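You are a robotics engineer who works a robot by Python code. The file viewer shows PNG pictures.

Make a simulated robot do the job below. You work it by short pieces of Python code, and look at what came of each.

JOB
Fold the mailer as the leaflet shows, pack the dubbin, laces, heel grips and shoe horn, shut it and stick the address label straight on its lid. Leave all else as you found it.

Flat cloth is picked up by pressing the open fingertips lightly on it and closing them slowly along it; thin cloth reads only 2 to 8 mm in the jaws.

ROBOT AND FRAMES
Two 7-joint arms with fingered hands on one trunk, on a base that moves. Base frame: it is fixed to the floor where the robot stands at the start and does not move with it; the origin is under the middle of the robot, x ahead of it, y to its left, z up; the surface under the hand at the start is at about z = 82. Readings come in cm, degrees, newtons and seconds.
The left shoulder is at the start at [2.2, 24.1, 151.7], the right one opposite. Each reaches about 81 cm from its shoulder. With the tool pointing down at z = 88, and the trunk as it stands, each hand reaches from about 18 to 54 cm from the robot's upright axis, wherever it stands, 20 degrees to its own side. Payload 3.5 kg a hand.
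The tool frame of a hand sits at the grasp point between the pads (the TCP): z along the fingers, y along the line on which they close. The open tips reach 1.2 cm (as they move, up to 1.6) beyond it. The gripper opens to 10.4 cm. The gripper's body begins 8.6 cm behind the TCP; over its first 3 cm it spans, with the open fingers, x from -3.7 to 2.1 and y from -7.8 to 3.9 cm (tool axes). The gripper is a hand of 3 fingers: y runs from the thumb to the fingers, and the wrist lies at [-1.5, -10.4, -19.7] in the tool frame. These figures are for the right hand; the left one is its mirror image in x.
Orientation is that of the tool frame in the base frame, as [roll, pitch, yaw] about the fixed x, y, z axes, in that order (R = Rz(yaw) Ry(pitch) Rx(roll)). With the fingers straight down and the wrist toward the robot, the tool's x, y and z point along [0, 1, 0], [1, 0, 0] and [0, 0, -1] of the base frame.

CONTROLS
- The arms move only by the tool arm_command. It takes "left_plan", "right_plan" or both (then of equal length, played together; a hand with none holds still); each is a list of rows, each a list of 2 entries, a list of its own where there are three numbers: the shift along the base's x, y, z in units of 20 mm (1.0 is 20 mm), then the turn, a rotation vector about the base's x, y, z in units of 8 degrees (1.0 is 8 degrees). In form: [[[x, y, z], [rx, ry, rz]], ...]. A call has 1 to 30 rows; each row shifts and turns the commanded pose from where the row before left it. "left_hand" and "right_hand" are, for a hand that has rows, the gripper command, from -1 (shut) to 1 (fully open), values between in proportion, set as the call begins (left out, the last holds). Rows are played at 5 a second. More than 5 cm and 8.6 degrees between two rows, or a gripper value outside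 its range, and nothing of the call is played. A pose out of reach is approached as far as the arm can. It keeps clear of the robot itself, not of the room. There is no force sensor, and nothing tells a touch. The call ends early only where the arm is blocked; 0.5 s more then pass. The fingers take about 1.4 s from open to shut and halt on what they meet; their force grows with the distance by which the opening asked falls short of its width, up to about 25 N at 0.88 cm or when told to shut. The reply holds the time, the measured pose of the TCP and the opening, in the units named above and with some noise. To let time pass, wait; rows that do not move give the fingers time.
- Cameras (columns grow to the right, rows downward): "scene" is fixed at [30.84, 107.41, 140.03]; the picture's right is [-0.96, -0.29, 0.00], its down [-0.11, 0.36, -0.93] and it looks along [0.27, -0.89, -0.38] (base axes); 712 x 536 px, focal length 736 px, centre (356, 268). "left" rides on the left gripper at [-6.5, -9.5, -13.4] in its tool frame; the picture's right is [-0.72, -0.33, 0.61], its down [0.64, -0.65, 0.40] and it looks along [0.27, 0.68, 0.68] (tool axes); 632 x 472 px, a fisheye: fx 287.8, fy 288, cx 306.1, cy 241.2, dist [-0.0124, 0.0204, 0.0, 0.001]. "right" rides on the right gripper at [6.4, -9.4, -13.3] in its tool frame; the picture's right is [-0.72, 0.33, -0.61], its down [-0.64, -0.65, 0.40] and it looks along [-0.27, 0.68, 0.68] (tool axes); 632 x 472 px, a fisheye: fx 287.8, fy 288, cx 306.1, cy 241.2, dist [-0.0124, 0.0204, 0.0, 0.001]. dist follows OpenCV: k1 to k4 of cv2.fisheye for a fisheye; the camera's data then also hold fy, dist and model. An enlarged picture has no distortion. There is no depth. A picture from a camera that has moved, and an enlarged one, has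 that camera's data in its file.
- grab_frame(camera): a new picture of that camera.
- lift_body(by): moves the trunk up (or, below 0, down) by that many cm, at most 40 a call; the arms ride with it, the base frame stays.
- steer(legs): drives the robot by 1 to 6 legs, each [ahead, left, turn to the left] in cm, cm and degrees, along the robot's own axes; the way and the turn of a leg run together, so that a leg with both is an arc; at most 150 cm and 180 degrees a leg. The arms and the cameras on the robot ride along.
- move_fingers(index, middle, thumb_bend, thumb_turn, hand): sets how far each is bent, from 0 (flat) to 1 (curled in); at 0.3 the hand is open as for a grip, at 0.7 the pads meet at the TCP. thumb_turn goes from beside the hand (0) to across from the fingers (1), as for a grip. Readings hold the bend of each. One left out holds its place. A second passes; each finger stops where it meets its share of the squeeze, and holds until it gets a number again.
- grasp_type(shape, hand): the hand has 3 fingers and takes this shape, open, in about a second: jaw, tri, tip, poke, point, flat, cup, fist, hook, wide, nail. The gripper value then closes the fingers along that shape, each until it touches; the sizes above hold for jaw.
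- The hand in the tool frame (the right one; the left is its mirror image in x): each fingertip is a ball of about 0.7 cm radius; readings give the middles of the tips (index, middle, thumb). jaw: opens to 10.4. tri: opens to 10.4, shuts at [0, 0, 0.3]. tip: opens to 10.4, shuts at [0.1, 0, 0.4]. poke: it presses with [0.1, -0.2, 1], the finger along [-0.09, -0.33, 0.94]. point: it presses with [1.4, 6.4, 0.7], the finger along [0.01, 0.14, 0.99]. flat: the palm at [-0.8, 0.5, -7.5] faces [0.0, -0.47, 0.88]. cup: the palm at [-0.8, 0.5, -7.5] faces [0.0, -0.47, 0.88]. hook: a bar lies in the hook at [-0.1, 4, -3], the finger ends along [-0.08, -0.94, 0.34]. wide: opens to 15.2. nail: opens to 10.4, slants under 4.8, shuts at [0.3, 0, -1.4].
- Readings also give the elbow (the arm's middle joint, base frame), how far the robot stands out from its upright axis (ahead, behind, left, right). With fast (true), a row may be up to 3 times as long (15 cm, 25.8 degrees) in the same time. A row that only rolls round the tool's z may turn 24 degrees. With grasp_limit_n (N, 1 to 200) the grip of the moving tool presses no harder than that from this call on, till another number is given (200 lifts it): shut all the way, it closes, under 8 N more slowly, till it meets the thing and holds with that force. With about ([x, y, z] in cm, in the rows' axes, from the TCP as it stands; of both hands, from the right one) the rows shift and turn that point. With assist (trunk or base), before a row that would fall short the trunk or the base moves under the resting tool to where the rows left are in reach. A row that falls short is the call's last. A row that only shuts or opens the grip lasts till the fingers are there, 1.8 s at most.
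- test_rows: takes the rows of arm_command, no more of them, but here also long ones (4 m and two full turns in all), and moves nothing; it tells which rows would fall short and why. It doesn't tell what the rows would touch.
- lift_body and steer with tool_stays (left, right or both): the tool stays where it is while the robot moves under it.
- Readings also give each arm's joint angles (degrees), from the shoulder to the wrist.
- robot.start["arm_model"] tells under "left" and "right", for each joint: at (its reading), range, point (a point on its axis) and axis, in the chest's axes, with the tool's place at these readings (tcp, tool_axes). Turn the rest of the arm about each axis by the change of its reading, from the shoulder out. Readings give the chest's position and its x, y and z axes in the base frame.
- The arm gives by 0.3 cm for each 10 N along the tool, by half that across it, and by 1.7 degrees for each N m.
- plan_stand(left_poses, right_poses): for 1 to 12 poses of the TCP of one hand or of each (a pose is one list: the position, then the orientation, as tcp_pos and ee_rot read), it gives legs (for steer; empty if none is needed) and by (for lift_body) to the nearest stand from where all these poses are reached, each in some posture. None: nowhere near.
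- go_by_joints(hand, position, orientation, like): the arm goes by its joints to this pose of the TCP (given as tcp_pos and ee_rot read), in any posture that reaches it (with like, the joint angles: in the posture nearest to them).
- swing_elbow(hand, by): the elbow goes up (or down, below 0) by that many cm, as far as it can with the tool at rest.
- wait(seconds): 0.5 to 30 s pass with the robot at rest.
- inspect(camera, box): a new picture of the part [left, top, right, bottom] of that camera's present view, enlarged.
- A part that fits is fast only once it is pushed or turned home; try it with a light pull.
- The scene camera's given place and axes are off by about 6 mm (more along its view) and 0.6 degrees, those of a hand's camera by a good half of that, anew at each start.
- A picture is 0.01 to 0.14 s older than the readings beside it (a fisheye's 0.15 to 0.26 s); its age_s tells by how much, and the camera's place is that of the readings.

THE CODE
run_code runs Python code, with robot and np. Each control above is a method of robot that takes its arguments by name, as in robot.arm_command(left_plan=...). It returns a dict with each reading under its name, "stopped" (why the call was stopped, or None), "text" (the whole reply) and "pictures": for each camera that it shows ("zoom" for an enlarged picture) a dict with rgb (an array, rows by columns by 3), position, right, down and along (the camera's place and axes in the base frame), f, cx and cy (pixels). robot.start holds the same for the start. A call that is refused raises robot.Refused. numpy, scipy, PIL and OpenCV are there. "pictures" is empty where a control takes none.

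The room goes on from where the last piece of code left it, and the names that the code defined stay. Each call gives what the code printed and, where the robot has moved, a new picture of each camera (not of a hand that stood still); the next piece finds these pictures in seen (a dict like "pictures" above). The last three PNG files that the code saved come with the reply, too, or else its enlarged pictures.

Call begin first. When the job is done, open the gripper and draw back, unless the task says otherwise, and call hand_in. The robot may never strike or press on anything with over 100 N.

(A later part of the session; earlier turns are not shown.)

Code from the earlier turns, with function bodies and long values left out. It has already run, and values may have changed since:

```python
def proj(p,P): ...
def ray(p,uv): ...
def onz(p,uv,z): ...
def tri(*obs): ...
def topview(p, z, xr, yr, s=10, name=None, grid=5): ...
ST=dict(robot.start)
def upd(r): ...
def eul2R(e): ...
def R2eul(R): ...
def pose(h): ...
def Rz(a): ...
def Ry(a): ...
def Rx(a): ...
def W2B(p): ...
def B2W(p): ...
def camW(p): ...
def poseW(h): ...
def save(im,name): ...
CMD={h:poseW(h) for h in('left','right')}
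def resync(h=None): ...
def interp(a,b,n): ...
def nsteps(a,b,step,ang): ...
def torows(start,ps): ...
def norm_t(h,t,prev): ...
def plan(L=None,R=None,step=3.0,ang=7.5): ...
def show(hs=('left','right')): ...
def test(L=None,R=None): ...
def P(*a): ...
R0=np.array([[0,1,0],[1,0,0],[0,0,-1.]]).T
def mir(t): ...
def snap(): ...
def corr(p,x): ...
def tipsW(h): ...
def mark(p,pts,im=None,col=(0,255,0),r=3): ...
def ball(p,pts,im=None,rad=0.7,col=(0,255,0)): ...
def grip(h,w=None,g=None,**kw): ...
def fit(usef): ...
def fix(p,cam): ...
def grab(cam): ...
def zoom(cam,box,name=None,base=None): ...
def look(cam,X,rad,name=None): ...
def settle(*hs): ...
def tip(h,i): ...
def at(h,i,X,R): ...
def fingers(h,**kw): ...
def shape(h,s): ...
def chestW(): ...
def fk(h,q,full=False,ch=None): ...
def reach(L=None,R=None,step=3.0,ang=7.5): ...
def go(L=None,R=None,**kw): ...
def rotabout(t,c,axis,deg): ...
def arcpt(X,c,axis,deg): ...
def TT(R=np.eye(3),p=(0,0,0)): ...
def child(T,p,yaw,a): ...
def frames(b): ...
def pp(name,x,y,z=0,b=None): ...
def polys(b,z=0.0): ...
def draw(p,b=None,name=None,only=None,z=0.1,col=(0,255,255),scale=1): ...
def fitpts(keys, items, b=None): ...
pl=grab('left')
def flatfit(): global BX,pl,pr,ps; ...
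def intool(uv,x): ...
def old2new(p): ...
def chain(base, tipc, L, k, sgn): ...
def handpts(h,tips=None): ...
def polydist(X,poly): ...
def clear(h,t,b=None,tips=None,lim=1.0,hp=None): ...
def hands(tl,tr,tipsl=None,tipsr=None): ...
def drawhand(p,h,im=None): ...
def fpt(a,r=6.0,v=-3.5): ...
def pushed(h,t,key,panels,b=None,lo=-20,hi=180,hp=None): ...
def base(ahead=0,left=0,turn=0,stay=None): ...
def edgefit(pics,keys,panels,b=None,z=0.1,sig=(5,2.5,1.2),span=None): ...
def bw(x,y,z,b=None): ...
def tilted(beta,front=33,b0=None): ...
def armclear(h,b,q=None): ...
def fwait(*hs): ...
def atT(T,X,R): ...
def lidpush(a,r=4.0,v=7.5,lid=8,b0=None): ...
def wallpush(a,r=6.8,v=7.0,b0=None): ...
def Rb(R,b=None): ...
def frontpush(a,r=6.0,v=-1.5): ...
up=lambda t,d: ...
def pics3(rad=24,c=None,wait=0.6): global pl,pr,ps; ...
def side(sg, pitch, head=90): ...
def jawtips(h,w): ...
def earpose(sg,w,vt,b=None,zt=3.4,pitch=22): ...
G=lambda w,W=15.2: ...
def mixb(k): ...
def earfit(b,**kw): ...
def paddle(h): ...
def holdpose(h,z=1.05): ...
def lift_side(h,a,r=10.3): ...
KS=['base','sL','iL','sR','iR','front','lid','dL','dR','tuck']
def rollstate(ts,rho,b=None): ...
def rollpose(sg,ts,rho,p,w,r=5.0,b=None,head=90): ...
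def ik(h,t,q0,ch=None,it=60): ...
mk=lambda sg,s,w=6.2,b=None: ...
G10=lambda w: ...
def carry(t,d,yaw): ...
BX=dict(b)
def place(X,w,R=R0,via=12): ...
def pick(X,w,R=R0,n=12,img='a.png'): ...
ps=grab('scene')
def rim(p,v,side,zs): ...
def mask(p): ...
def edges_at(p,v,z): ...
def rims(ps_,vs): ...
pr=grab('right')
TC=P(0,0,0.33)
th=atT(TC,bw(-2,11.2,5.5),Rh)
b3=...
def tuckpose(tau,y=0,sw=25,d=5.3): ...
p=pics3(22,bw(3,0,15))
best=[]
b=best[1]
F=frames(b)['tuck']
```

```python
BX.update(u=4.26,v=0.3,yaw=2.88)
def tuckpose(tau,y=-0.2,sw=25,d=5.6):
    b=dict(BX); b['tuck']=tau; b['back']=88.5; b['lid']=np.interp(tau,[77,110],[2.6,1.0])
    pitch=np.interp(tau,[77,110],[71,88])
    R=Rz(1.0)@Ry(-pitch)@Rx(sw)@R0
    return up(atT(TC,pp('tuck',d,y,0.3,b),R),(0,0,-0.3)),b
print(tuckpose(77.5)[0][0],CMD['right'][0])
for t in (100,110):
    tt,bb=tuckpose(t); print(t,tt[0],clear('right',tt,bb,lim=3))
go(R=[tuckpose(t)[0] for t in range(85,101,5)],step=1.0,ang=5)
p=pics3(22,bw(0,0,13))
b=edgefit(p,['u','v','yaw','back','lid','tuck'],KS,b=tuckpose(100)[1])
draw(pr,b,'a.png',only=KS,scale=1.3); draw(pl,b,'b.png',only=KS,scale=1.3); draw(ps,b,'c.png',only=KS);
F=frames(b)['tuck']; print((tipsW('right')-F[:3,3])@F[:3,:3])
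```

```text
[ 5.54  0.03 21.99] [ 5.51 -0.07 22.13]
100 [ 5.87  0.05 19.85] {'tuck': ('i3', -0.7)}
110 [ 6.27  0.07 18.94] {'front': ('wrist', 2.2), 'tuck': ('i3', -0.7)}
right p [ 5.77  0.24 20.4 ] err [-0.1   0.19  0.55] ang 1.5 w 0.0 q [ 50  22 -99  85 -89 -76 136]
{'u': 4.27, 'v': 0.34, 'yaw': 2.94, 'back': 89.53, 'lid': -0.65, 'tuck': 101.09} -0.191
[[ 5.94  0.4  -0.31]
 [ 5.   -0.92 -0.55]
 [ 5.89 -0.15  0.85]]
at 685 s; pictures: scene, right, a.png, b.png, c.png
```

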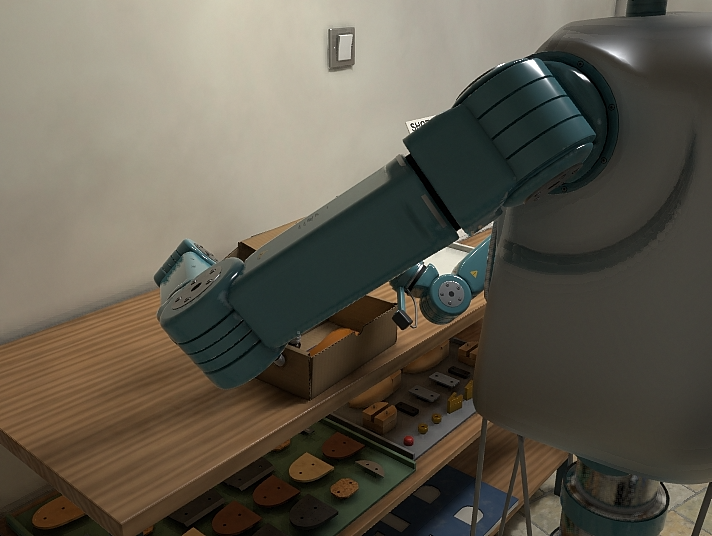

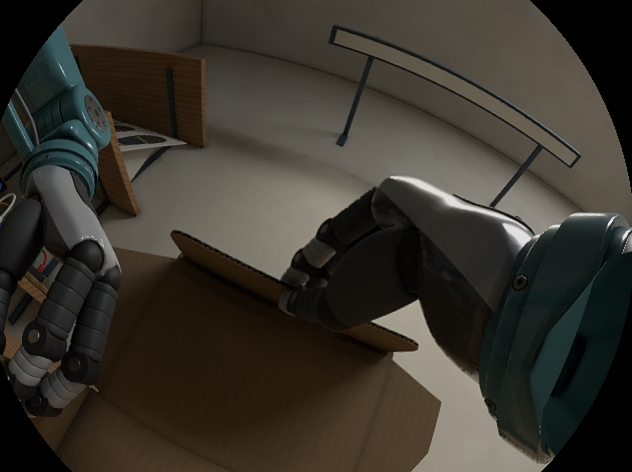

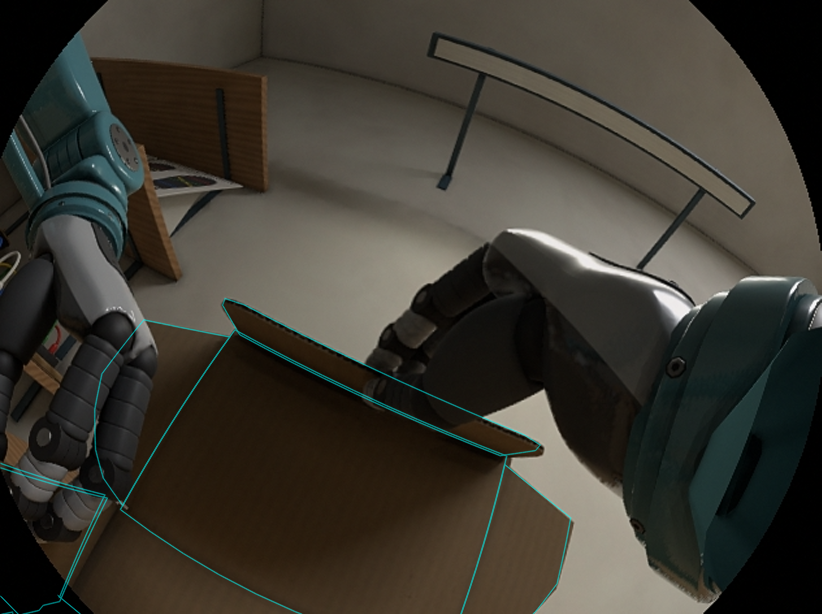

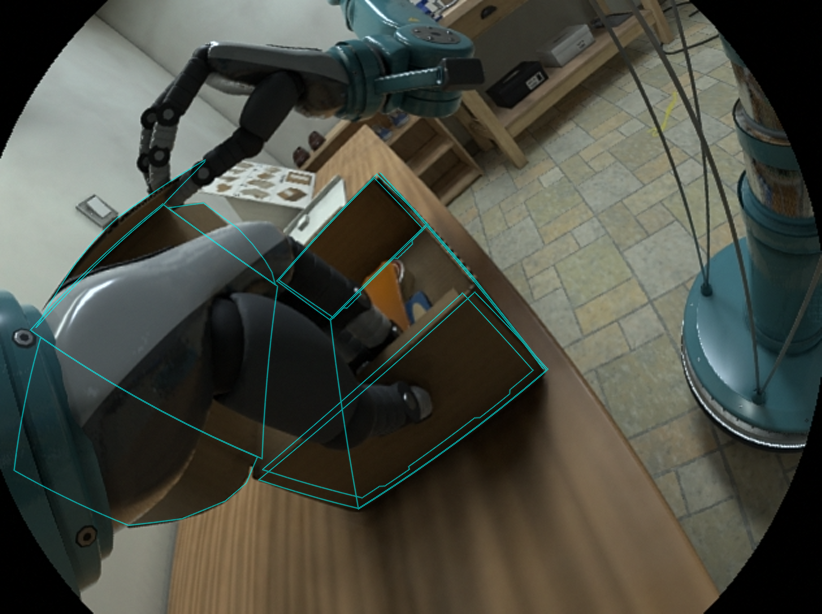

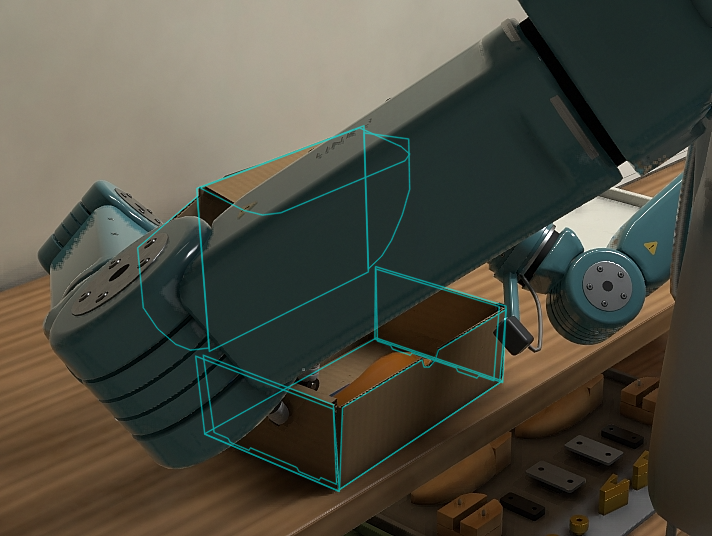

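```python
go(R=[tuckpose(t)[0] for t in (105,110)],step=1.0,ang=5)
p=pics3(22,bw(0,0,13))
b=edgefit(p,['back','lid','tuck'],KS,b=dict(b,tuck=110))
back=[tuckpose(t)[0] for t in (100,90,80)]
bb=dict(BX,back=85,lid=1,tuck=73)
tr=atT(TC,pp('tuck',5.6,-0.2,0.2,bb),Rz(1.0)@Ry(-66)@Rx(25)@R0)
go(R=back+[tr],step=1.0,ang=5)
grip('right',4.0); fwait('right')
go(R=up(tr,-4*tr[1][:,2]),step=1.5)
p=pics3(22,bw(0,0,13))
b=edgefit(p,['u','v','yaw','back','lid','tuck'],KS,b=bb)
draw(pr,b,'a.png',only=KS,scale=1.3); draw(pl,b,'b.png',only=KS,scale=1.3); draw(ps,b,'c.png',only=KS);
```

```text
right p [ 6.19  0.1  19.54] err [-0.09  0.03  0.6 ] ang 1.7 w 0.0 q [  49   19 -100   76  -95  -80  141]
{'back': 88.44, 'lid': 0.89, 'tuck': 108.22} -0.17
right p [ 7.7   0.2  23.28] err [0.23 0.07 0.02] ang 0.3 w 0.0 q [ 54  29 -93 104 -64 -64 122]
right w 4.01 tips [[0.62, 2.77, 0.44], [-1.17, 2.72, 0.46], [-0.13, -2.76, 0.3]] bend [0.55, 0.55, 0.54, 1.0]
right [[0.62, 2.77, 0.44], [-1.17, 2.72, 0.46], [-0.13, -2.76, 0.3]] [0.55, 0.55, 0.54, 1.0]
right p [ 4.29 -1.58 24.73] err [ 0.1   0.04 -0.  ] ang 0.2 w 4.02 q [ 53  34 -94 114 -63 -67 118]
{'u': 4.29, 'v': 0.32, 'yaw': 2.56, 'back': 85.86, 'lid': -0.74, 'tuck': 73.44} -0.198
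at 693 s; pictures: scene, right, a.png, b.png, c.png
```

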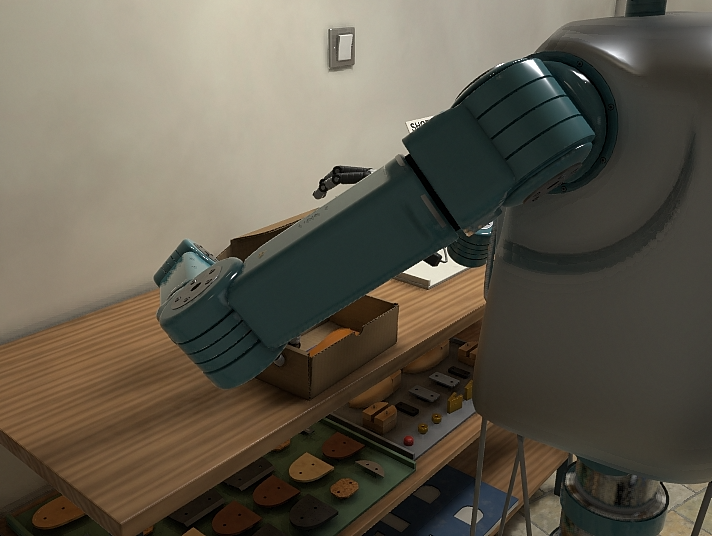

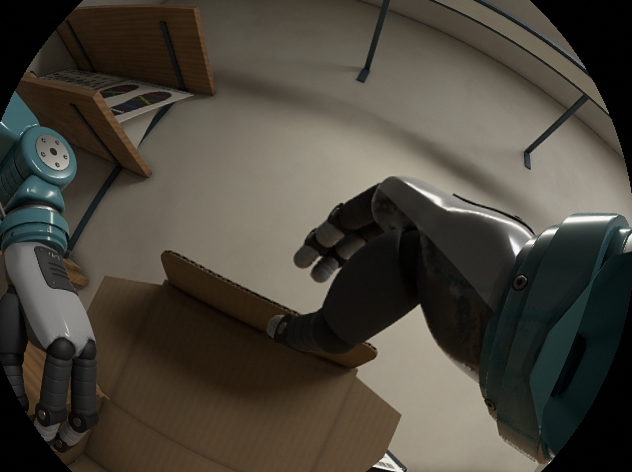

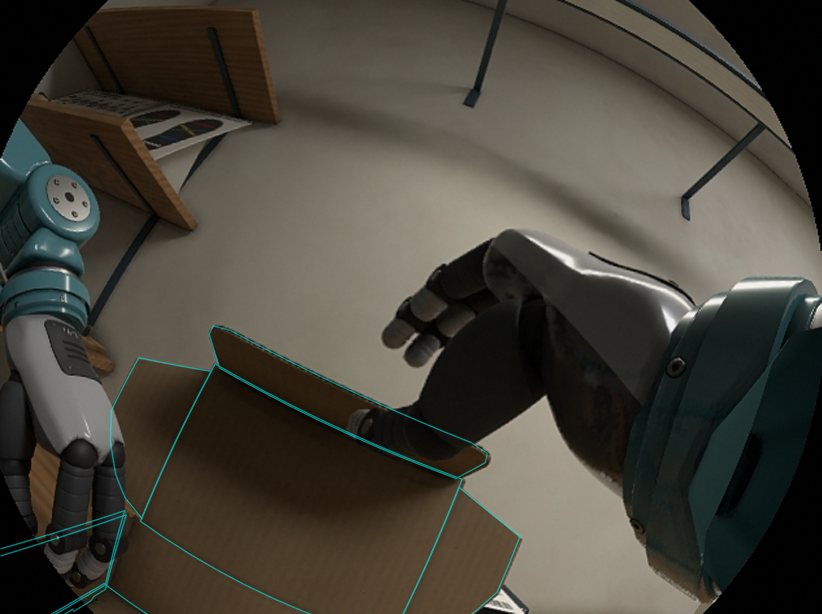

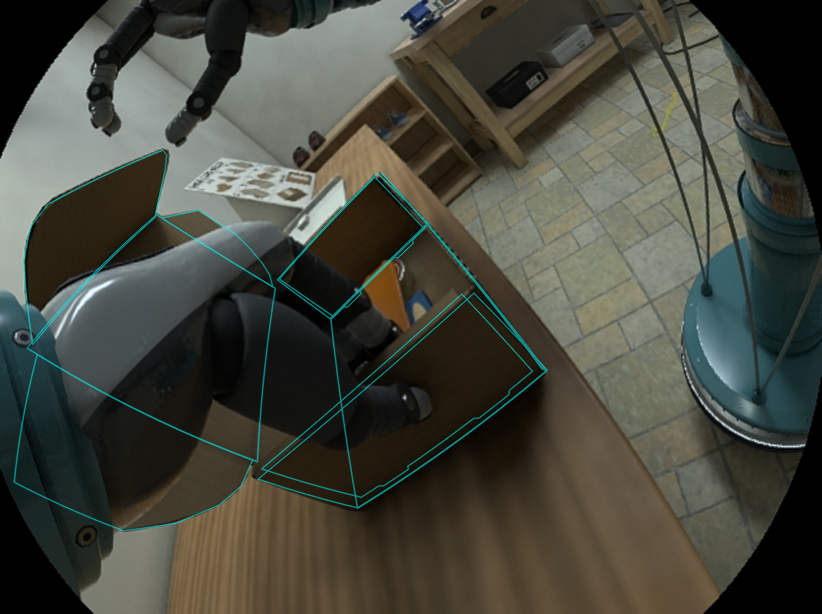

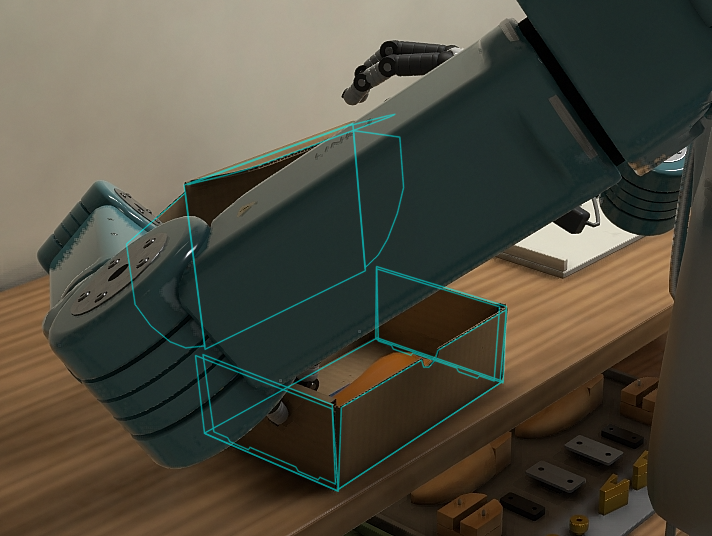

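```python
BX.update({k:b[k] for k in ('u','v','yaw','back','lid','tuck')})
grip('left',3.6,grasp_limit_n=20); fwait('left')
tR=CMD['right']
go(L=[up(th,(0,0,5)),(P(0,24,17),Rz(-40)@Ry(-12)@R0)],R=[up(tR,(-2,-8,1)),(P(2,-24,20),Rz(30)@Ry(-30)@Rx(15)@R0)])
def flappose(sg,th_,psi,d=4.8,lx=8.9,pitch=25,dx=0,dy=0,b=None):
    b=dict(b or BX); n='dL' if sg>0 else 'dR'; b[n]=th_
    return up(atT(TC,pp(n,d,-sg*lx,0,b),Rb(Rz(sg*psi)@side(sg,pitch),b)),Rb(P(dx,-sg*dy,0),b))
TH=[0,10,20,30,45,60,75,90,102]; PS=np.interp(TH,[0,30,60,102],[12,45,58,68])
PL=[flappose(1,t,s) for t,s in zip(TH,PS)]; PR=[flappose(-1,t,s) for t,s in zip(TH,PS)]
prel=up(PL[0],-4*PL[0][1][:,2]); prer=up(PR[0],-4*PR[0][1][:,2])
print(reach([prel]+PL,[prer]+PR)[:500])
for t,l,r in zip(TH,PL,PR):
    bb=dict(BX,dL=t,dR=t); print(t,clear('left',l,bb,tips=jawtips('left',0.3),lim=2),clear('right',r,bb,tips=jawtips('right',0.3),lim=2),hands(l,r,jawtips('left',0.3),jawtips('right',0.3)))
```

```text
left w 3.4 tips [[-0.59, 2.52, 0.33], [1.09, 2.48, 0.33], [-0.02, -2.61, 0.33]] bend [0.56, 0.56, 0.57, 1.0]
left [[-0.59, 2.52, 0.33], [1.09, 2.48, 0.33], [-0.02, -2.61, 0.33]] [0.56, 0.56, 0.57, 1.0]
left p [ 0.05 24.04 17.09] err [0.05 0.04 0.09] ang 0.4 w 3.4 q [ 42  72 -55 120  63 -35   9]
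right p [  2.25 -23.9   19.8 ] err [ 0.25  0.1  -0.2 ] ang 0.1 w 4.02 q [ 41  76 -60 113 -68   8 150]
left hand would fall short: row 24 (row 24: the arm would meet the robot's body; short by 0.9 cm and 3.0 degrees; another posture of the arm reaches the last pose; with assist the robot looks for a place from which the rows are in reach)
left fingertips at the last pose, as now bent (base frame): [[76.4, 17.5, 99.2], [75.9, 18.0, 97.7], [72.8, 14.0, 98.7]]
right fingertips at the last pose, as now bent (base frame): [[68.8, -4.1, 99.1], [68.1, -4.1, 97.6], [68.3, 1.4, 98.6]]
0 {'dL': ('t3', -0.0)} {'dR': ('t3', -0.0)} ('t3', 't3', 28.2)
10 {'dL': ('t3', -0.0)} {'dR': ('t3', -0.0)} ('t3', 't3', 27.7)
20 {'dL': ('t3', -0.1)} {'dR': ('t3', -0.1)} ('t3', 't3', 27.0)
30 {'dL': ('t3', -0.1)} {'dR': ('t3', -0.1)} ('cam', 'cam', 25.1)
45 {'dL': ('t3', -0.0)} {'dR': ('t3', -0.0)} ('cam', 'cam', 20.5)
60 {'dL': ('t3', -0.0)} {'dR': ('t3', -0.0)} ('cam', 'cam', 15.5)
75 {'dL': ('i3', -0.1)} {'dR': ('i3', -0.1)} ('cam', 'cam', 11.4)
90 {'dL': ('t3', -0.2)} {'dR': ('t3', -0.2)} ('cam', 'cam', 7.1)
102 {'dL': ('t3', -0.5)} {'dR': ('t3', -0.5)} ('cam', 'cam', 3.6)
at 698 s; pictures: scene, right, left
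```

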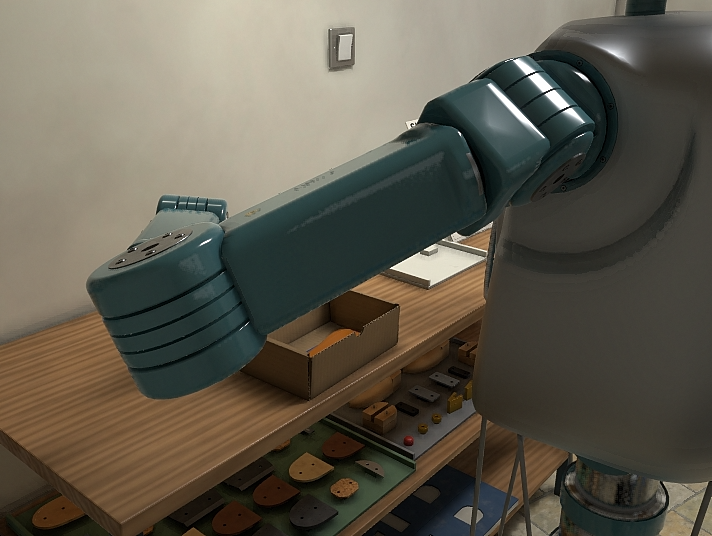

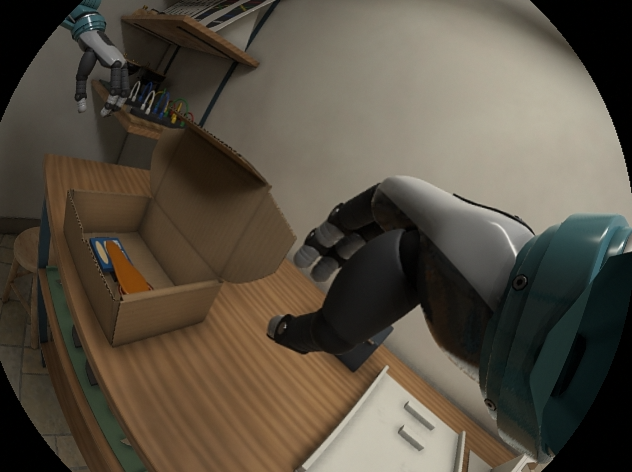

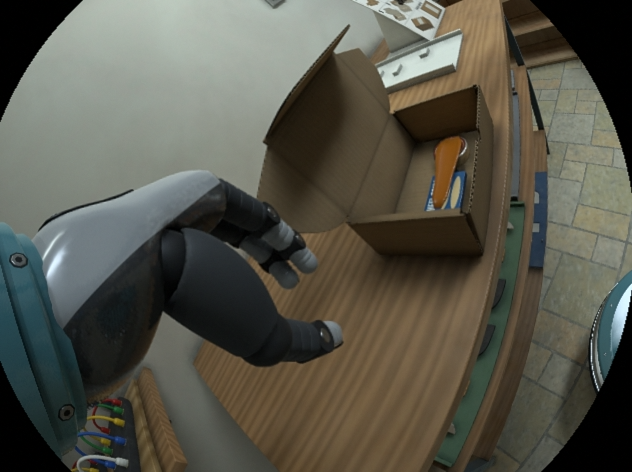

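```python
p=pics3(22,bw(0,0,13)); b=edgefit(p,['u','v','yaw','back','lid','tuck','dL','dR'],KS)
BX.update({k:b[k] for k in ('u','v','yaw','back','lid','tuck')})
PSI=lambda t: np.interp(t,[0,30,60,95],[12,45,58,66])
def fl(t,dx=0,dy=0): return flappose(1,t,PSI(t),dx=dx,dy=dy),flappose(-1,t,PSI(t),dx=dx,dy=dy)
l0,r0=fl(0); prel=up(l0,-4*l0[1][:,2]); prer=up(r0,-4*r0[1][:,2])
TH=[0,10,20,30,45,60,75,85,95]
print(reach([prel]+[fl(t)[0] for t in TH],[prer]+[fl(t)[1] for t in TH])[:300])
go(L=[up(prel,(-3,3,0)),prel],R=[up(prer,(-3,-3,0)),prer],gl=G10(3.6),gr=G10(3.6)); settle('left','right')
go(L=l0,R=r0,step=1.2)
p=pics3(22,bw(0,0,13)); b=edgefit(p,['u','v','yaw','back','lid','tuck','dL','dR'],KS)
for h,n in(('left','dL'),('right','dR')):
    F=frames(b)[n]; print((tipsW(h)-F[:3,3])@F[:3,:3])
draw(pl,b,'a.png',only=KS,scale=1.3); draw(pr,b,'b.png',only=KS,scale=1.3);
```

```text
{'u': 4.15, 'v': 0.19, 'yaw': 2.4, 'back': 84.16, 'lid': 1.72, 'tuck': 78.9, 'dL': 2.77, 'dR': 0.68} -0.277
every row is in reach
left fingertips at the last pose, as now bent (base frame): [[76.6, 18.0, 99.2], [76.1, 18.5, 97.6], [72.8, 14.5, 98.7]]
right fingertips at the last pose, as now bent (base frame): [[68.5, -4.6, 99.1], [67.8, -4.7, 97.5], [67.8, 0.9, 98.6]]
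left p [11.1  19.39 18.02] err [ 0.02  0.05 -0.08] ang 0.3 w 3.4 q [ 36  54 -50  96  76 -12  57]
right p [ 12.92 -18.24  18.07] err [ 0.26  0.07 -0.03] ang 0.2 w 3.45 q [ 62  54 -83  86 -11   6 155]
left p [11.12 19.4  18.07] err [ 0.03  0.06 -0.03] ang 0.4 w 3.4 q [ 36  54 -50  96  75 -12  57]
right p [ 12.57 -18.36  18.13] err [-0.09 -0.05  0.03] ang 0.2 w 3.45 q [ 61  55 -83  87 -11   6 155]
left p [12.08 15.8  16.67] err [ 0.09 -0.03  0.26] ang 0.2 w 3.4 q [ 34  46 -46  93  62 -16  64]
right p [ 13.14 -14.78  16.31] err [-0.13 -0.05 -0.1 ] ang 0.1 w 3.45 q [ 60  49 -82  85 -11   2 153]
{'u': 4.4, 'v': 0.13, 'yaw': 2.5, 'back': 85.72, 'lid': -1.48, 'tuck': 77.86, 'dL': 5.69, 'dR': 3.43} -0.167
[[ 4.85 -9.92 -2.74]
 [ 5.54 -8.39 -2.78]
 [ 4.53 -8.89  2.31]]
[[ 4.94  9.48 -2.35]
 [ 5.63  7.92 -2.3 ]
 [ 4.49  8.46  2.68]]
at 704 s; pictures: scene, right, left, a.png, b.png
```

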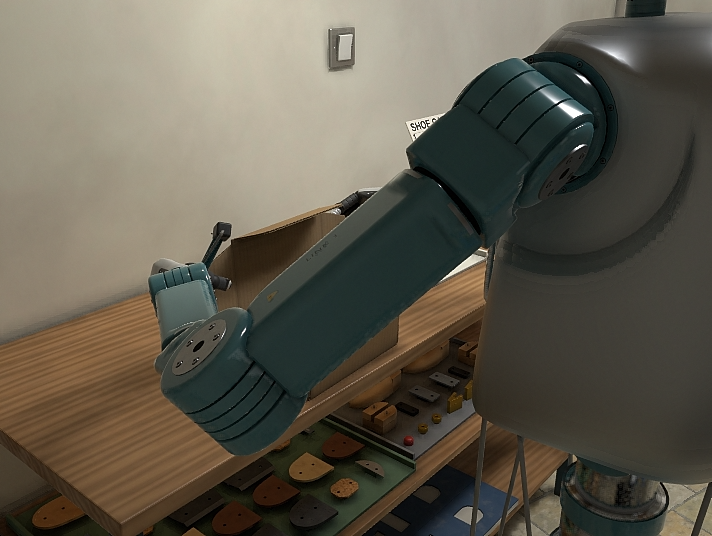

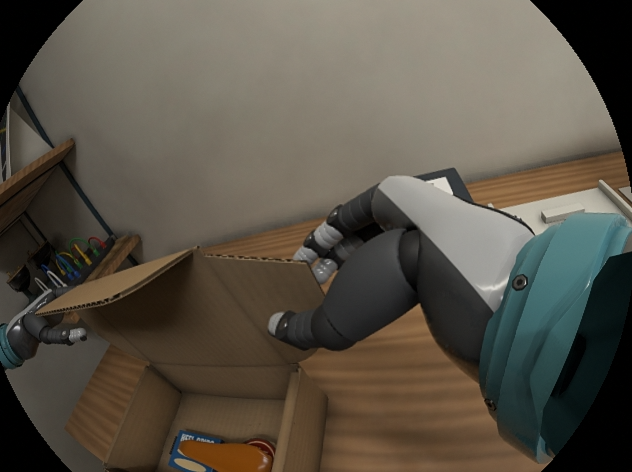

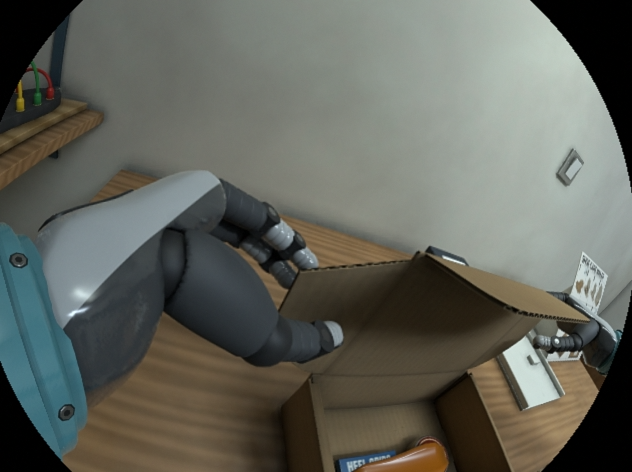

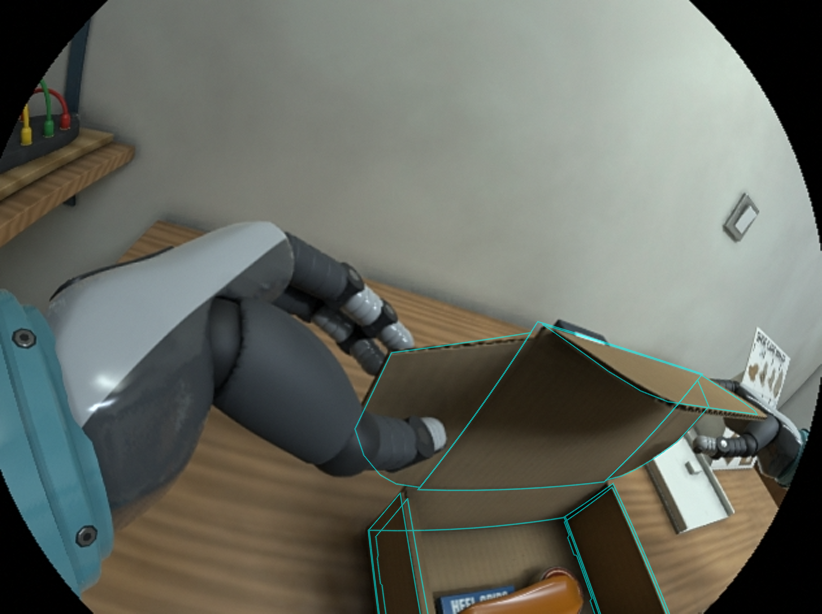

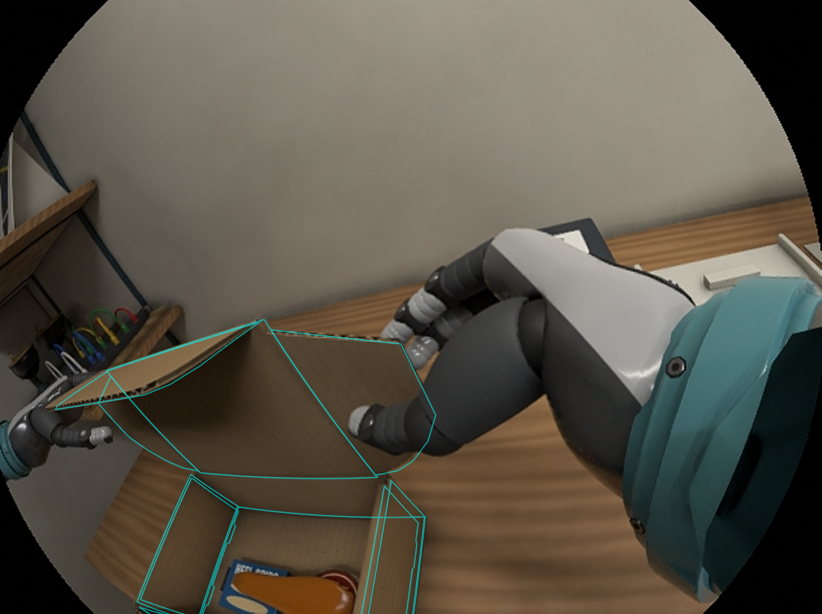

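```python
Z=[[[0,0,0],[0,0,0]]]
def grip2(gl,gr,**kw):
    upd(robot.arm_command(left_plan=Z,right_plan=Z,left_hand=float(gl),right_hand=float(gr),**kw)); fwait('left','right')
grip2(-1,-1,grasp_limit_n=20)
DY=lambda t: np.interp(t,[0,8,20,50,90],[0,0.15,0.45,0.45,0.3])
def runfl(ts):
    go(L=[fl(t,dy=DY(t))[0] for t in ts],R=[fl(t,dy=DY(t))[1] for t in ts],step=0.8,ang=5)
def fitfl(t,b0=None):
    global p,b
    p=pics3(22,bw(0,0,13)); b=edgefit(p,['u','v','yaw','back','lid','dL','dR'],KS,b=dict(b0 or BX,dL=t,dR=t),span=2.5)
    for h,n in(('left','dL'),('right','dR')):
        F=frames(b)[n]; print(np.round((tipsW(h)-F[:3,3])@F[:3,:3],1).tolist())
    draw(pl,b,'a.png',only=KS,scale=1.3); draw(pr,b,'b.png',only=KS,scale=1.3)
runfl([4,8,14,20,25,30,35,40]); fitfl(38)
```

```text
left [[-0.54, 0.39, 0.55], [1.06, 0.64, 0.27], [-0.02, -0.65, 0.25]] [0.7, 0.7, 0.7, 1.0]
right [[0.54, 0.32, 0.49], [-1.06, 0.59, 0.17], [0.07, -0.8, 0.29]] [0.71, 0.71, 0.7, 1.0]
left p [ 8.76 14.47 16.82] err [-0.06  0.45  0.19] ang 0.8 w 0.0 q [  3   6 -17 114 -23 -46 102]
right p [  9.99 -13.57  16.57] err [ 0.03 -0.37 -0.06] ang 0.3 w 0.02 q [ 36  40 -64 111 -22 -59 153]
{'u': 4.82, 'v': 0.29, 'yaw': 2.53, 'back': 83.35, 'lid': 10.84, 'dL': 37.4, 'dR': 36.06} -0.134
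[[4.0, -10.0, -0.7], [5.1, -8.6, -0.6], [4.3, -9.6, 0.5]]
[[4.2, 9.9, -0.5], [5.2, 8.4, -0.5], [4.2, 9.4, 0.7]]
at 710 s; pictures: scene, right, left, a.png, b.png
```

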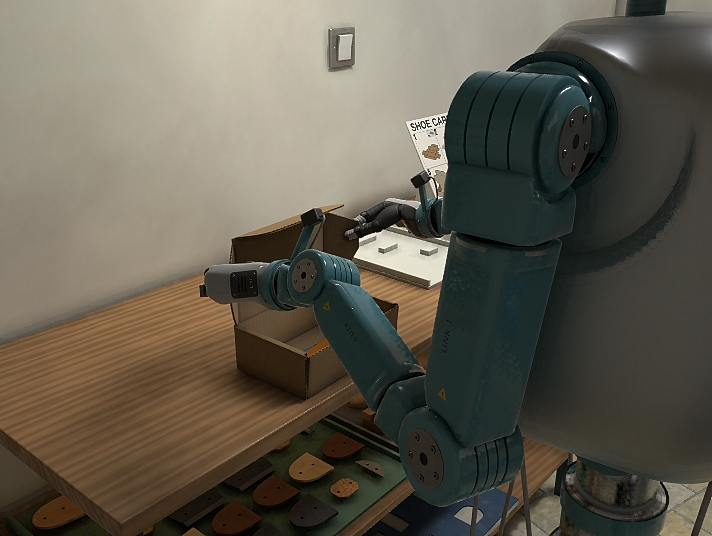

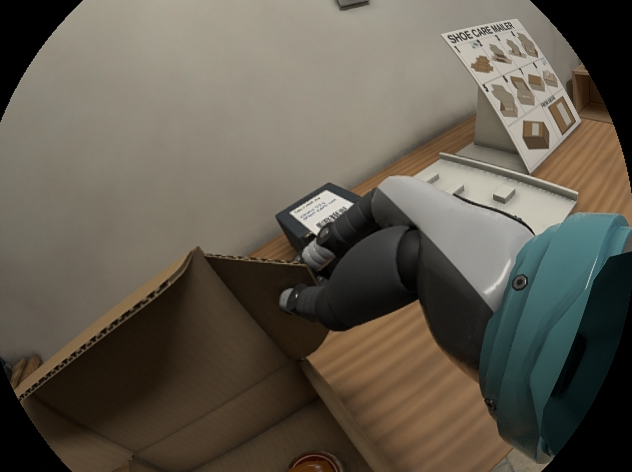

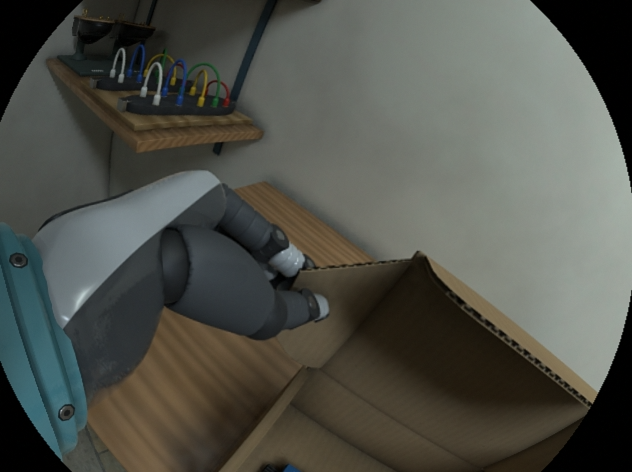

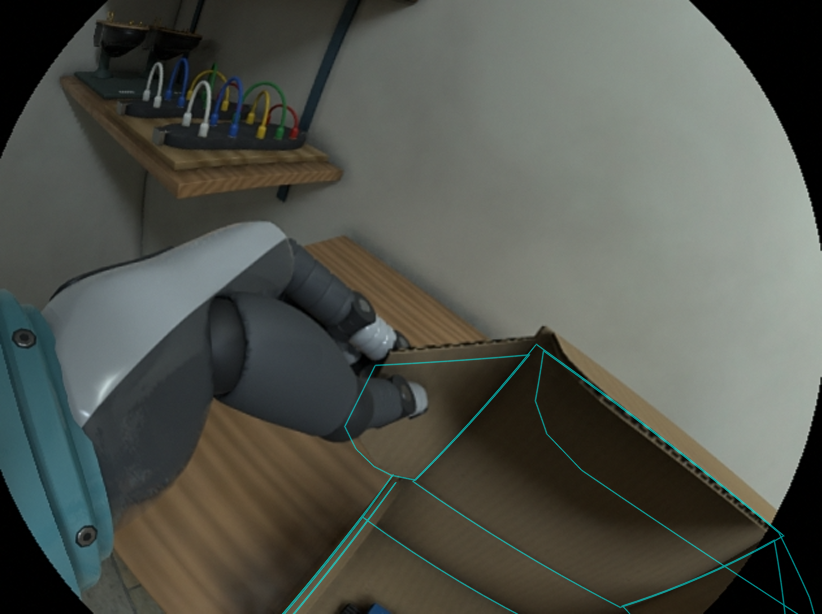

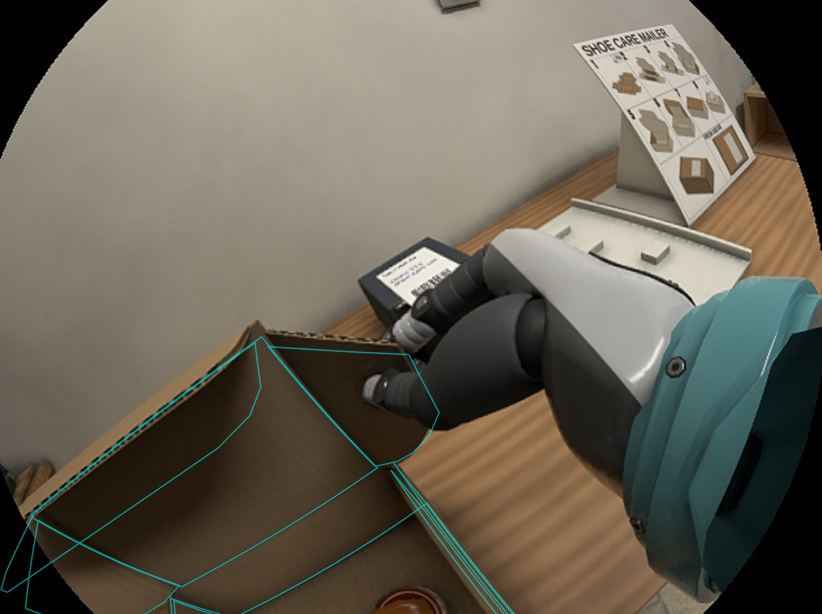

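```python
for h in ('left','right'):
    X_,R_,pts,ax=fk(h,ST[h+'_joint angles'],full=True); print(h,B2W(ST[h+'_elbow']),np.round(pts,1).tolist())
for lid0,pt in ((2,0),(6,0),(2,-3),(2,3)):
    bb=dict(BX,dL=37,dR=37,lid=lid0,pitch=pt,tuck=75)
    b2=edgefit(p,['u','v','yaw','pitch','z','back','lid','tuck','dL','dR'],KS,b=bb,span=2.5)
    if (lid0,pt)==(2,0): b=b2
draw(pl,b,'a.png',only=KS,scale=1.3); draw(pr,b,'b.png',only=KS,scale=1.3); draw(ps,b,'c.png',only=KS);
```

```text
left [-37.65  26.07  16.22] [[-40.1, 17.4, 46.2], [-40.0, 24.1, 46.2], [-40.2, 25.0, 37.2], [-37.8, 26.1, 16.0], [-28.9, 23.2, 16.7], [-12.4, 17.4, 23.7], [-7.2, 17.5, 21.8]]
right [-26.35 -41.48  25.9 ] [[-40.3, -17.3, 46.2], [-40.3, -24.0, 46.2], [-36.7, -29.9, 40.3], [-26.4, -41.6, 25.8], [-20.3, -34.9, 23.7], [-10.9, -18.5, 23.4], [-5.7, -18.2, 21.6]]
{'u': 4.8, 'v': 0.29, 'yaw': 2.42, 'pitch': -0.36, 'z': 0.18, 'back': 82.83, 'lid': 11.08, 'tuck': 60.89, 'dL': 37.58, 'dR': 35.76} -0.153
{'u': 4.79, 'v': 0.29, 'yaw': 2.37, 'pitch': -0.47, 'z': 0.18, 'back': 82.79, 'lid': 11.05, 'tuck': 60.87, 'dL': 37.6, 'dR': 34.7} -0.153
{'u': 4.85, 'v': 0.27, 'yaw': 2.48, 'pitch': -0.41, 'z': 0.16, 'back': 83.23, 'lid': 10.59, 'tuck': 60.8, 'dL': 37.4, 'dR': 36.16} -0.153
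{'u': 4.84, 'v': 0.27, 'yaw': 2.45, 'pitch': -0.84, 'z': 0.14, 'back': 82.89, 'lid': 10.49, 'tuck': 61.07, 'dL': 37.44, 'dR': 35.97} -0.152
at 710 s; pictures: a.png, b.png, c.png
```

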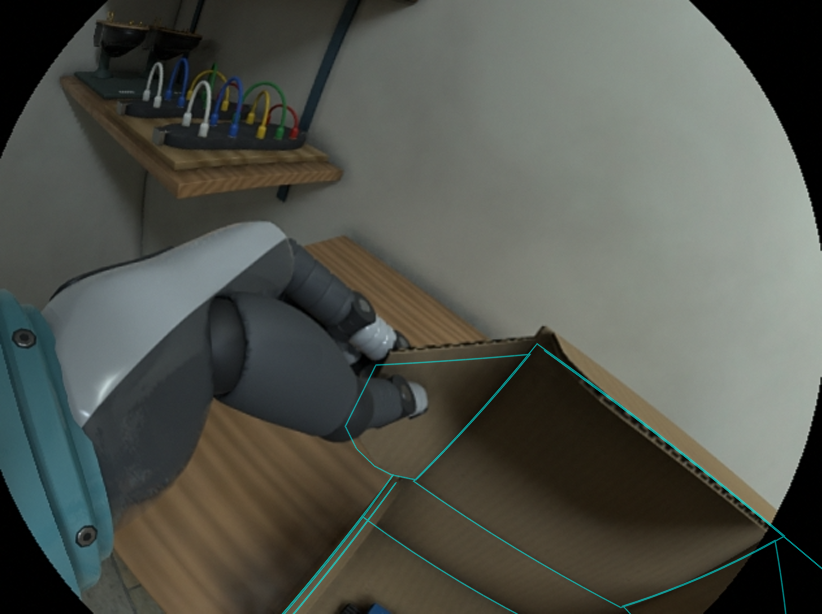

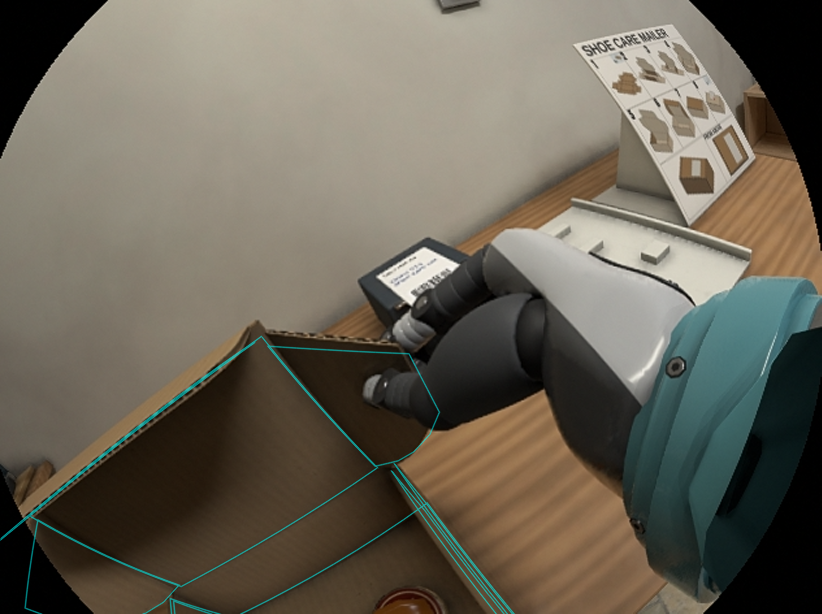

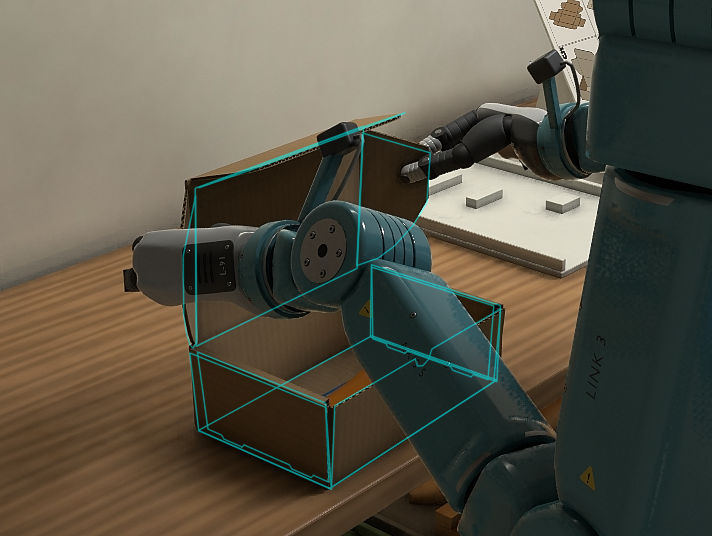

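```python
cl=tri((pl,(545/1.3,330/1.3)),(ps,(188,180))); cr=tri((pr,(255/1.3,323/1.3)),(ps,(366,131))); print(cl,cr)
print(pp('lid',13.95,10.2,0,b),pp('lid',13.95,-10.2,0,b))
for lid0 in (-2,2,5):
    bb=dict(b,lid=lid0,pitch=0,z=0.18,tuck=72,back=85)
    b2=edgefit(p,['u','v','yaw','back','lid','tuck','dL','dR'],KS,b=bb,sig=(2.5,1.2),span=2.5)
```

```text
(array([12.02, 10.75, 21.77]), array([0.02, 0.02])) (array([12.07, -9.7 , 21.42]), array([0.59, 0.59]))
[11.35 10.78 21.34] [12.22 -9.61 21.34]
{'u': 4.76, 'v': 0.35, 'yaw': 2.11, 'back': 84.88, 'lid': -1.41, 'tuck': 74.0, 'dL': 38.45, 'dR': 36.75} -0.15
{'u': 4.84, 'v': 0.28, 'yaw': 2.5, 'back': 83.42, 'lid': 10.8, 'tuck': 60.69, 'dL': 37.51, 'dR': 36.19} -0.152
{'u': 4.86, 'v': 0.28, 'yaw': 2.61, 'back': 83.52, 'lid': 10.55, 'tuck': 69.96, 'dL': 37.53, 'dR': 37.67} -0.138
at 710 s; pictures: none, as the robot has not moved
```

```python
def runfl(ts,dz=-0.45,dx=0.0):
    go(L=[up(fl(t,dx=dx,dy=DY(t))[0],(0,0,dz)) for t in ts],R=[up(fl(t,dx=dx,dy=DY(t))[1],(0,0,dz)) for t in ts],step=0.8,ang=5)
runfl([42,50,58,66,75]); fitfl(73,dict(BX,u=4.7,tuck=74))
```

```text
left p [ 7.33 11.96 16.41] err [-0.01  0.39  0.12] ang 1.2 w 0.0 q [  2  -2 -25 112 -49 -56 119]
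right p [  8.23 -11.23  16.24] err [-0.05 -0.35 -0.05] ang 0.9 w 0.02 q [ 32  29 -64 111 -30 -79 153]
{'u': 4.59, 'v': 0.19, 'yaw': 2.3, 'back': 83.77, 'lid': 3.22, 'dL': 75.58, 'dR': 76.27} -0.161
[[4.6, -9.2, -0.5], [5.4, -7.7, -0.7], [5.3, -8.8, 0.7]]
[[4.7, 9.1, -0.5], [5.6, 7.7, -0.6], [5.2, 8.8, 0.9]]
at 712 s; pictures: scene, right, left, a.png, b.png
```

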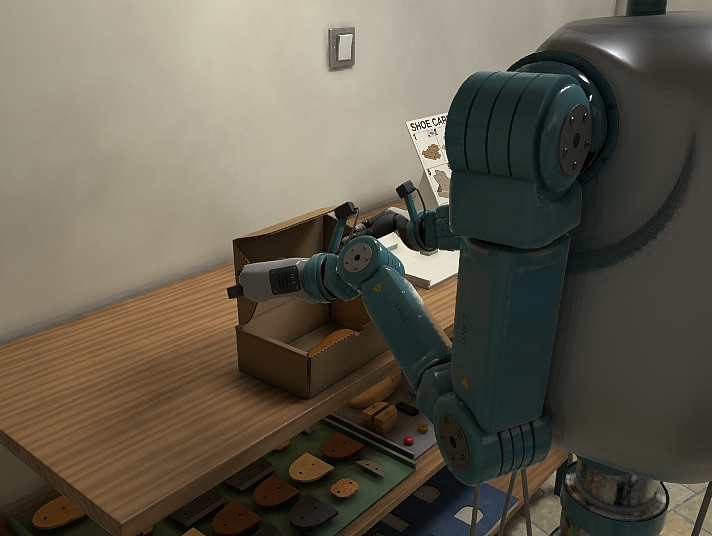

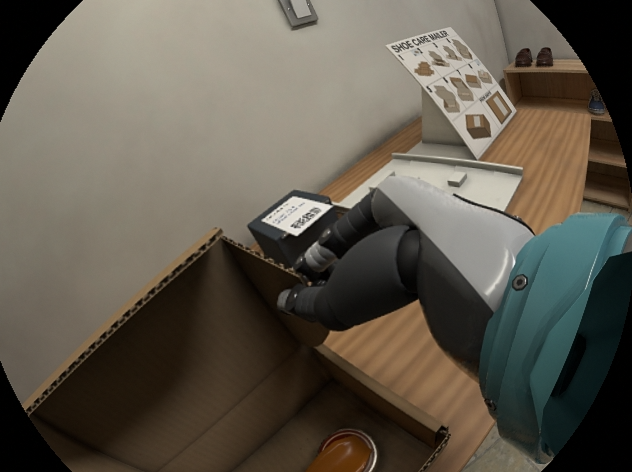

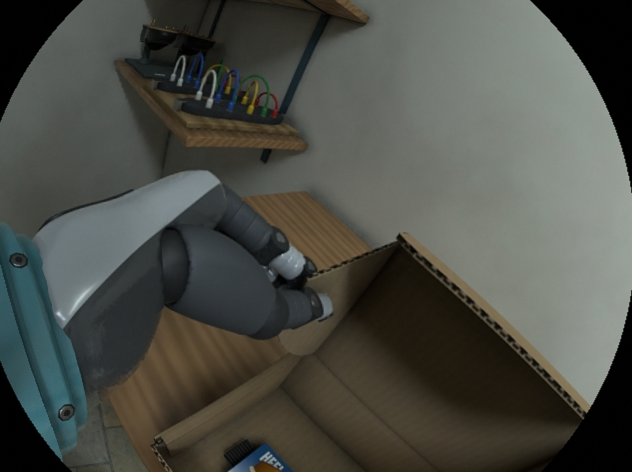

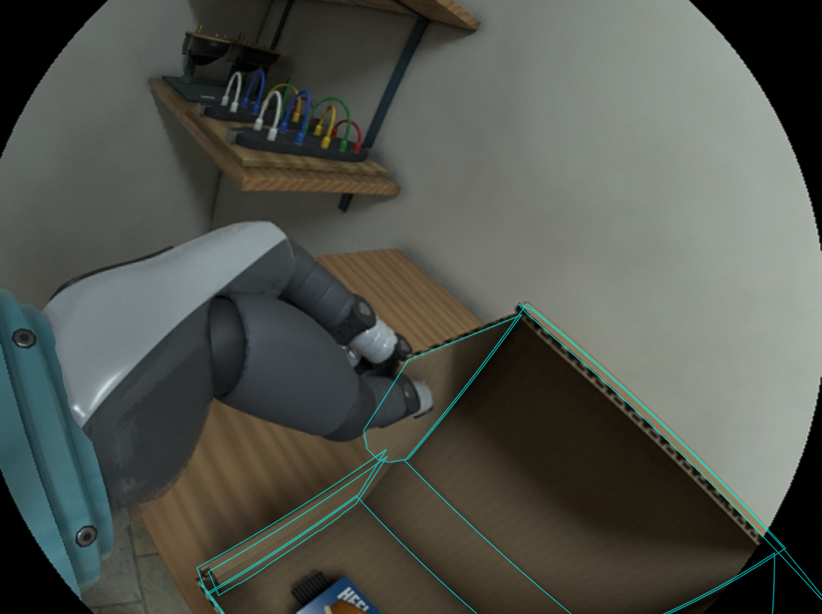

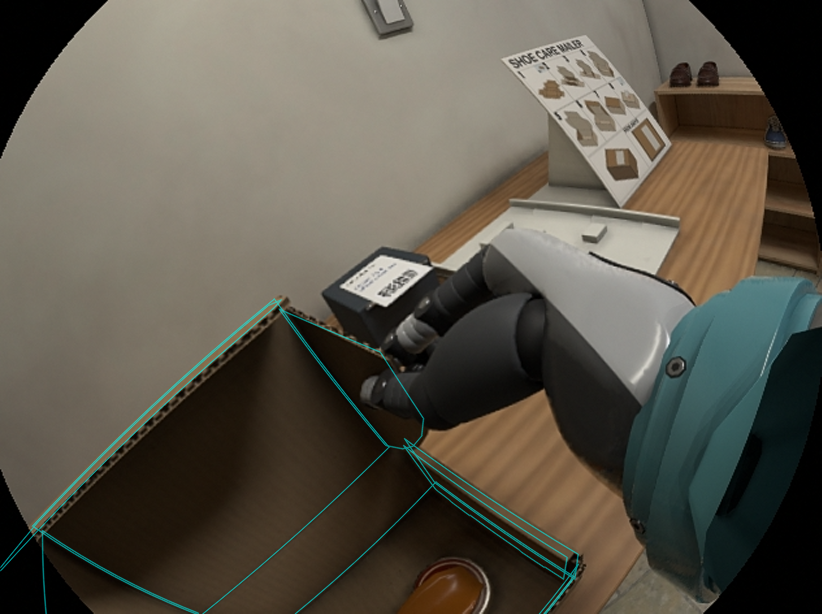

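```python
runfl([82,89,96],dz=-0.5); fitfl(96,b); b96=dict(b)
go(L=[up(fl(t)[0],(0,0,-0.4)) for t in (85,75,63)],R=[up(fl(t)[1],(0,0,-0.4)) for t in (85,75,63)],step=0.8,ang=5)
grip2(G10(4),G10(4))
l,r=CMD['left'],CMD['right']
go(L=[up(l,-4*l[1][:,2]),up(l,-4*l[1][:,2]+P(-1,6,0))],R=[up(r,-4*r[1][:,2]),up(r,-4*r[1][:,2]+P(-1,-6,0))],step=1.5)
fitfl(62,b); draw(ps,b,'c.png',only=KS);
```

```text
left p [ 7.25 10.65 16.58] err [-0.01  0.8   0.33] ang 1.9 w 0.0 q [  5  -4 -30 108 -57 -63 127]
right p [ 8.06 -9.85 16.35] err [ 0.   -0.67  0.1 ] ang 1.7 w 0.02 q [ 32  22 -65 108 -35 -85 153]
{'u': 4.32, 'v': 0.48, 'yaw': 1.73, 'back': 82.54, 'lid': 5.13, 'dL': 92.85, 'dR': 102.69} -0.161
[[4.3, -9.5, -0.5], [5.2, -7.9, -0.7], [5.2, -9.0, 0.6]]
[[3.9, 9.2, -1.3], [4.8, 7.7, -1.8], [5.1, 8.8, -0.4]]
left p [ 7.63 12.96 16.46] err [-0.01  0.08  0.14] ang 0.5 w 0.0 q [  9  13 -34 114 -40 -63 129]
right p [  8.53 -12.14  16.22] err [-0.17  0.02 -0.1 ] ang 0.4 w 0.02 q [ 32  32 -63 112 -29 -73 153]
left [[-0.59, 2.8, 0.39], [1.06, 2.64, 0.46], [0.02, -2.82, 0.32]] [0.54, 0.55, 0.54, 1.0]
right [[0.59, 2.71, 0.36], [-1.06, 2.6, 0.4], [0.05, -2.83, 0.31]] [0.55, 0.55, 0.54, 1.0]
left p [ 3.52 20.58 18.19] err [ 0.05 -0.06  0.18] ang 0.5 w 4.03 q [ -1  26 -26 127 -32 -62 128]
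right p [  4.66 -20.14  17.92] err [-0.02  0.03 -0.09] ang 0.3 w 3.85 q [ 26  50 -59 125 -26 -70 157]
{'u': 4.6, 'v': 0.32, 'yaw': 2.29, 'back': 82.81, 'lid': 3.42, 'dL': 60.87, 'dR': 73.27} -0.162
[[12.2, -10.7, -7.1], [12.7, -9.2, -7.1], [12.6, -10.0, -1.6]]
[[10.9, 10.5, -9.5], [11.4, 8.9, -9.6], [12.5, 9.8, -4.3]]
at 721 s; pictures: scene, right, left, a.png, b.png, c.png
```

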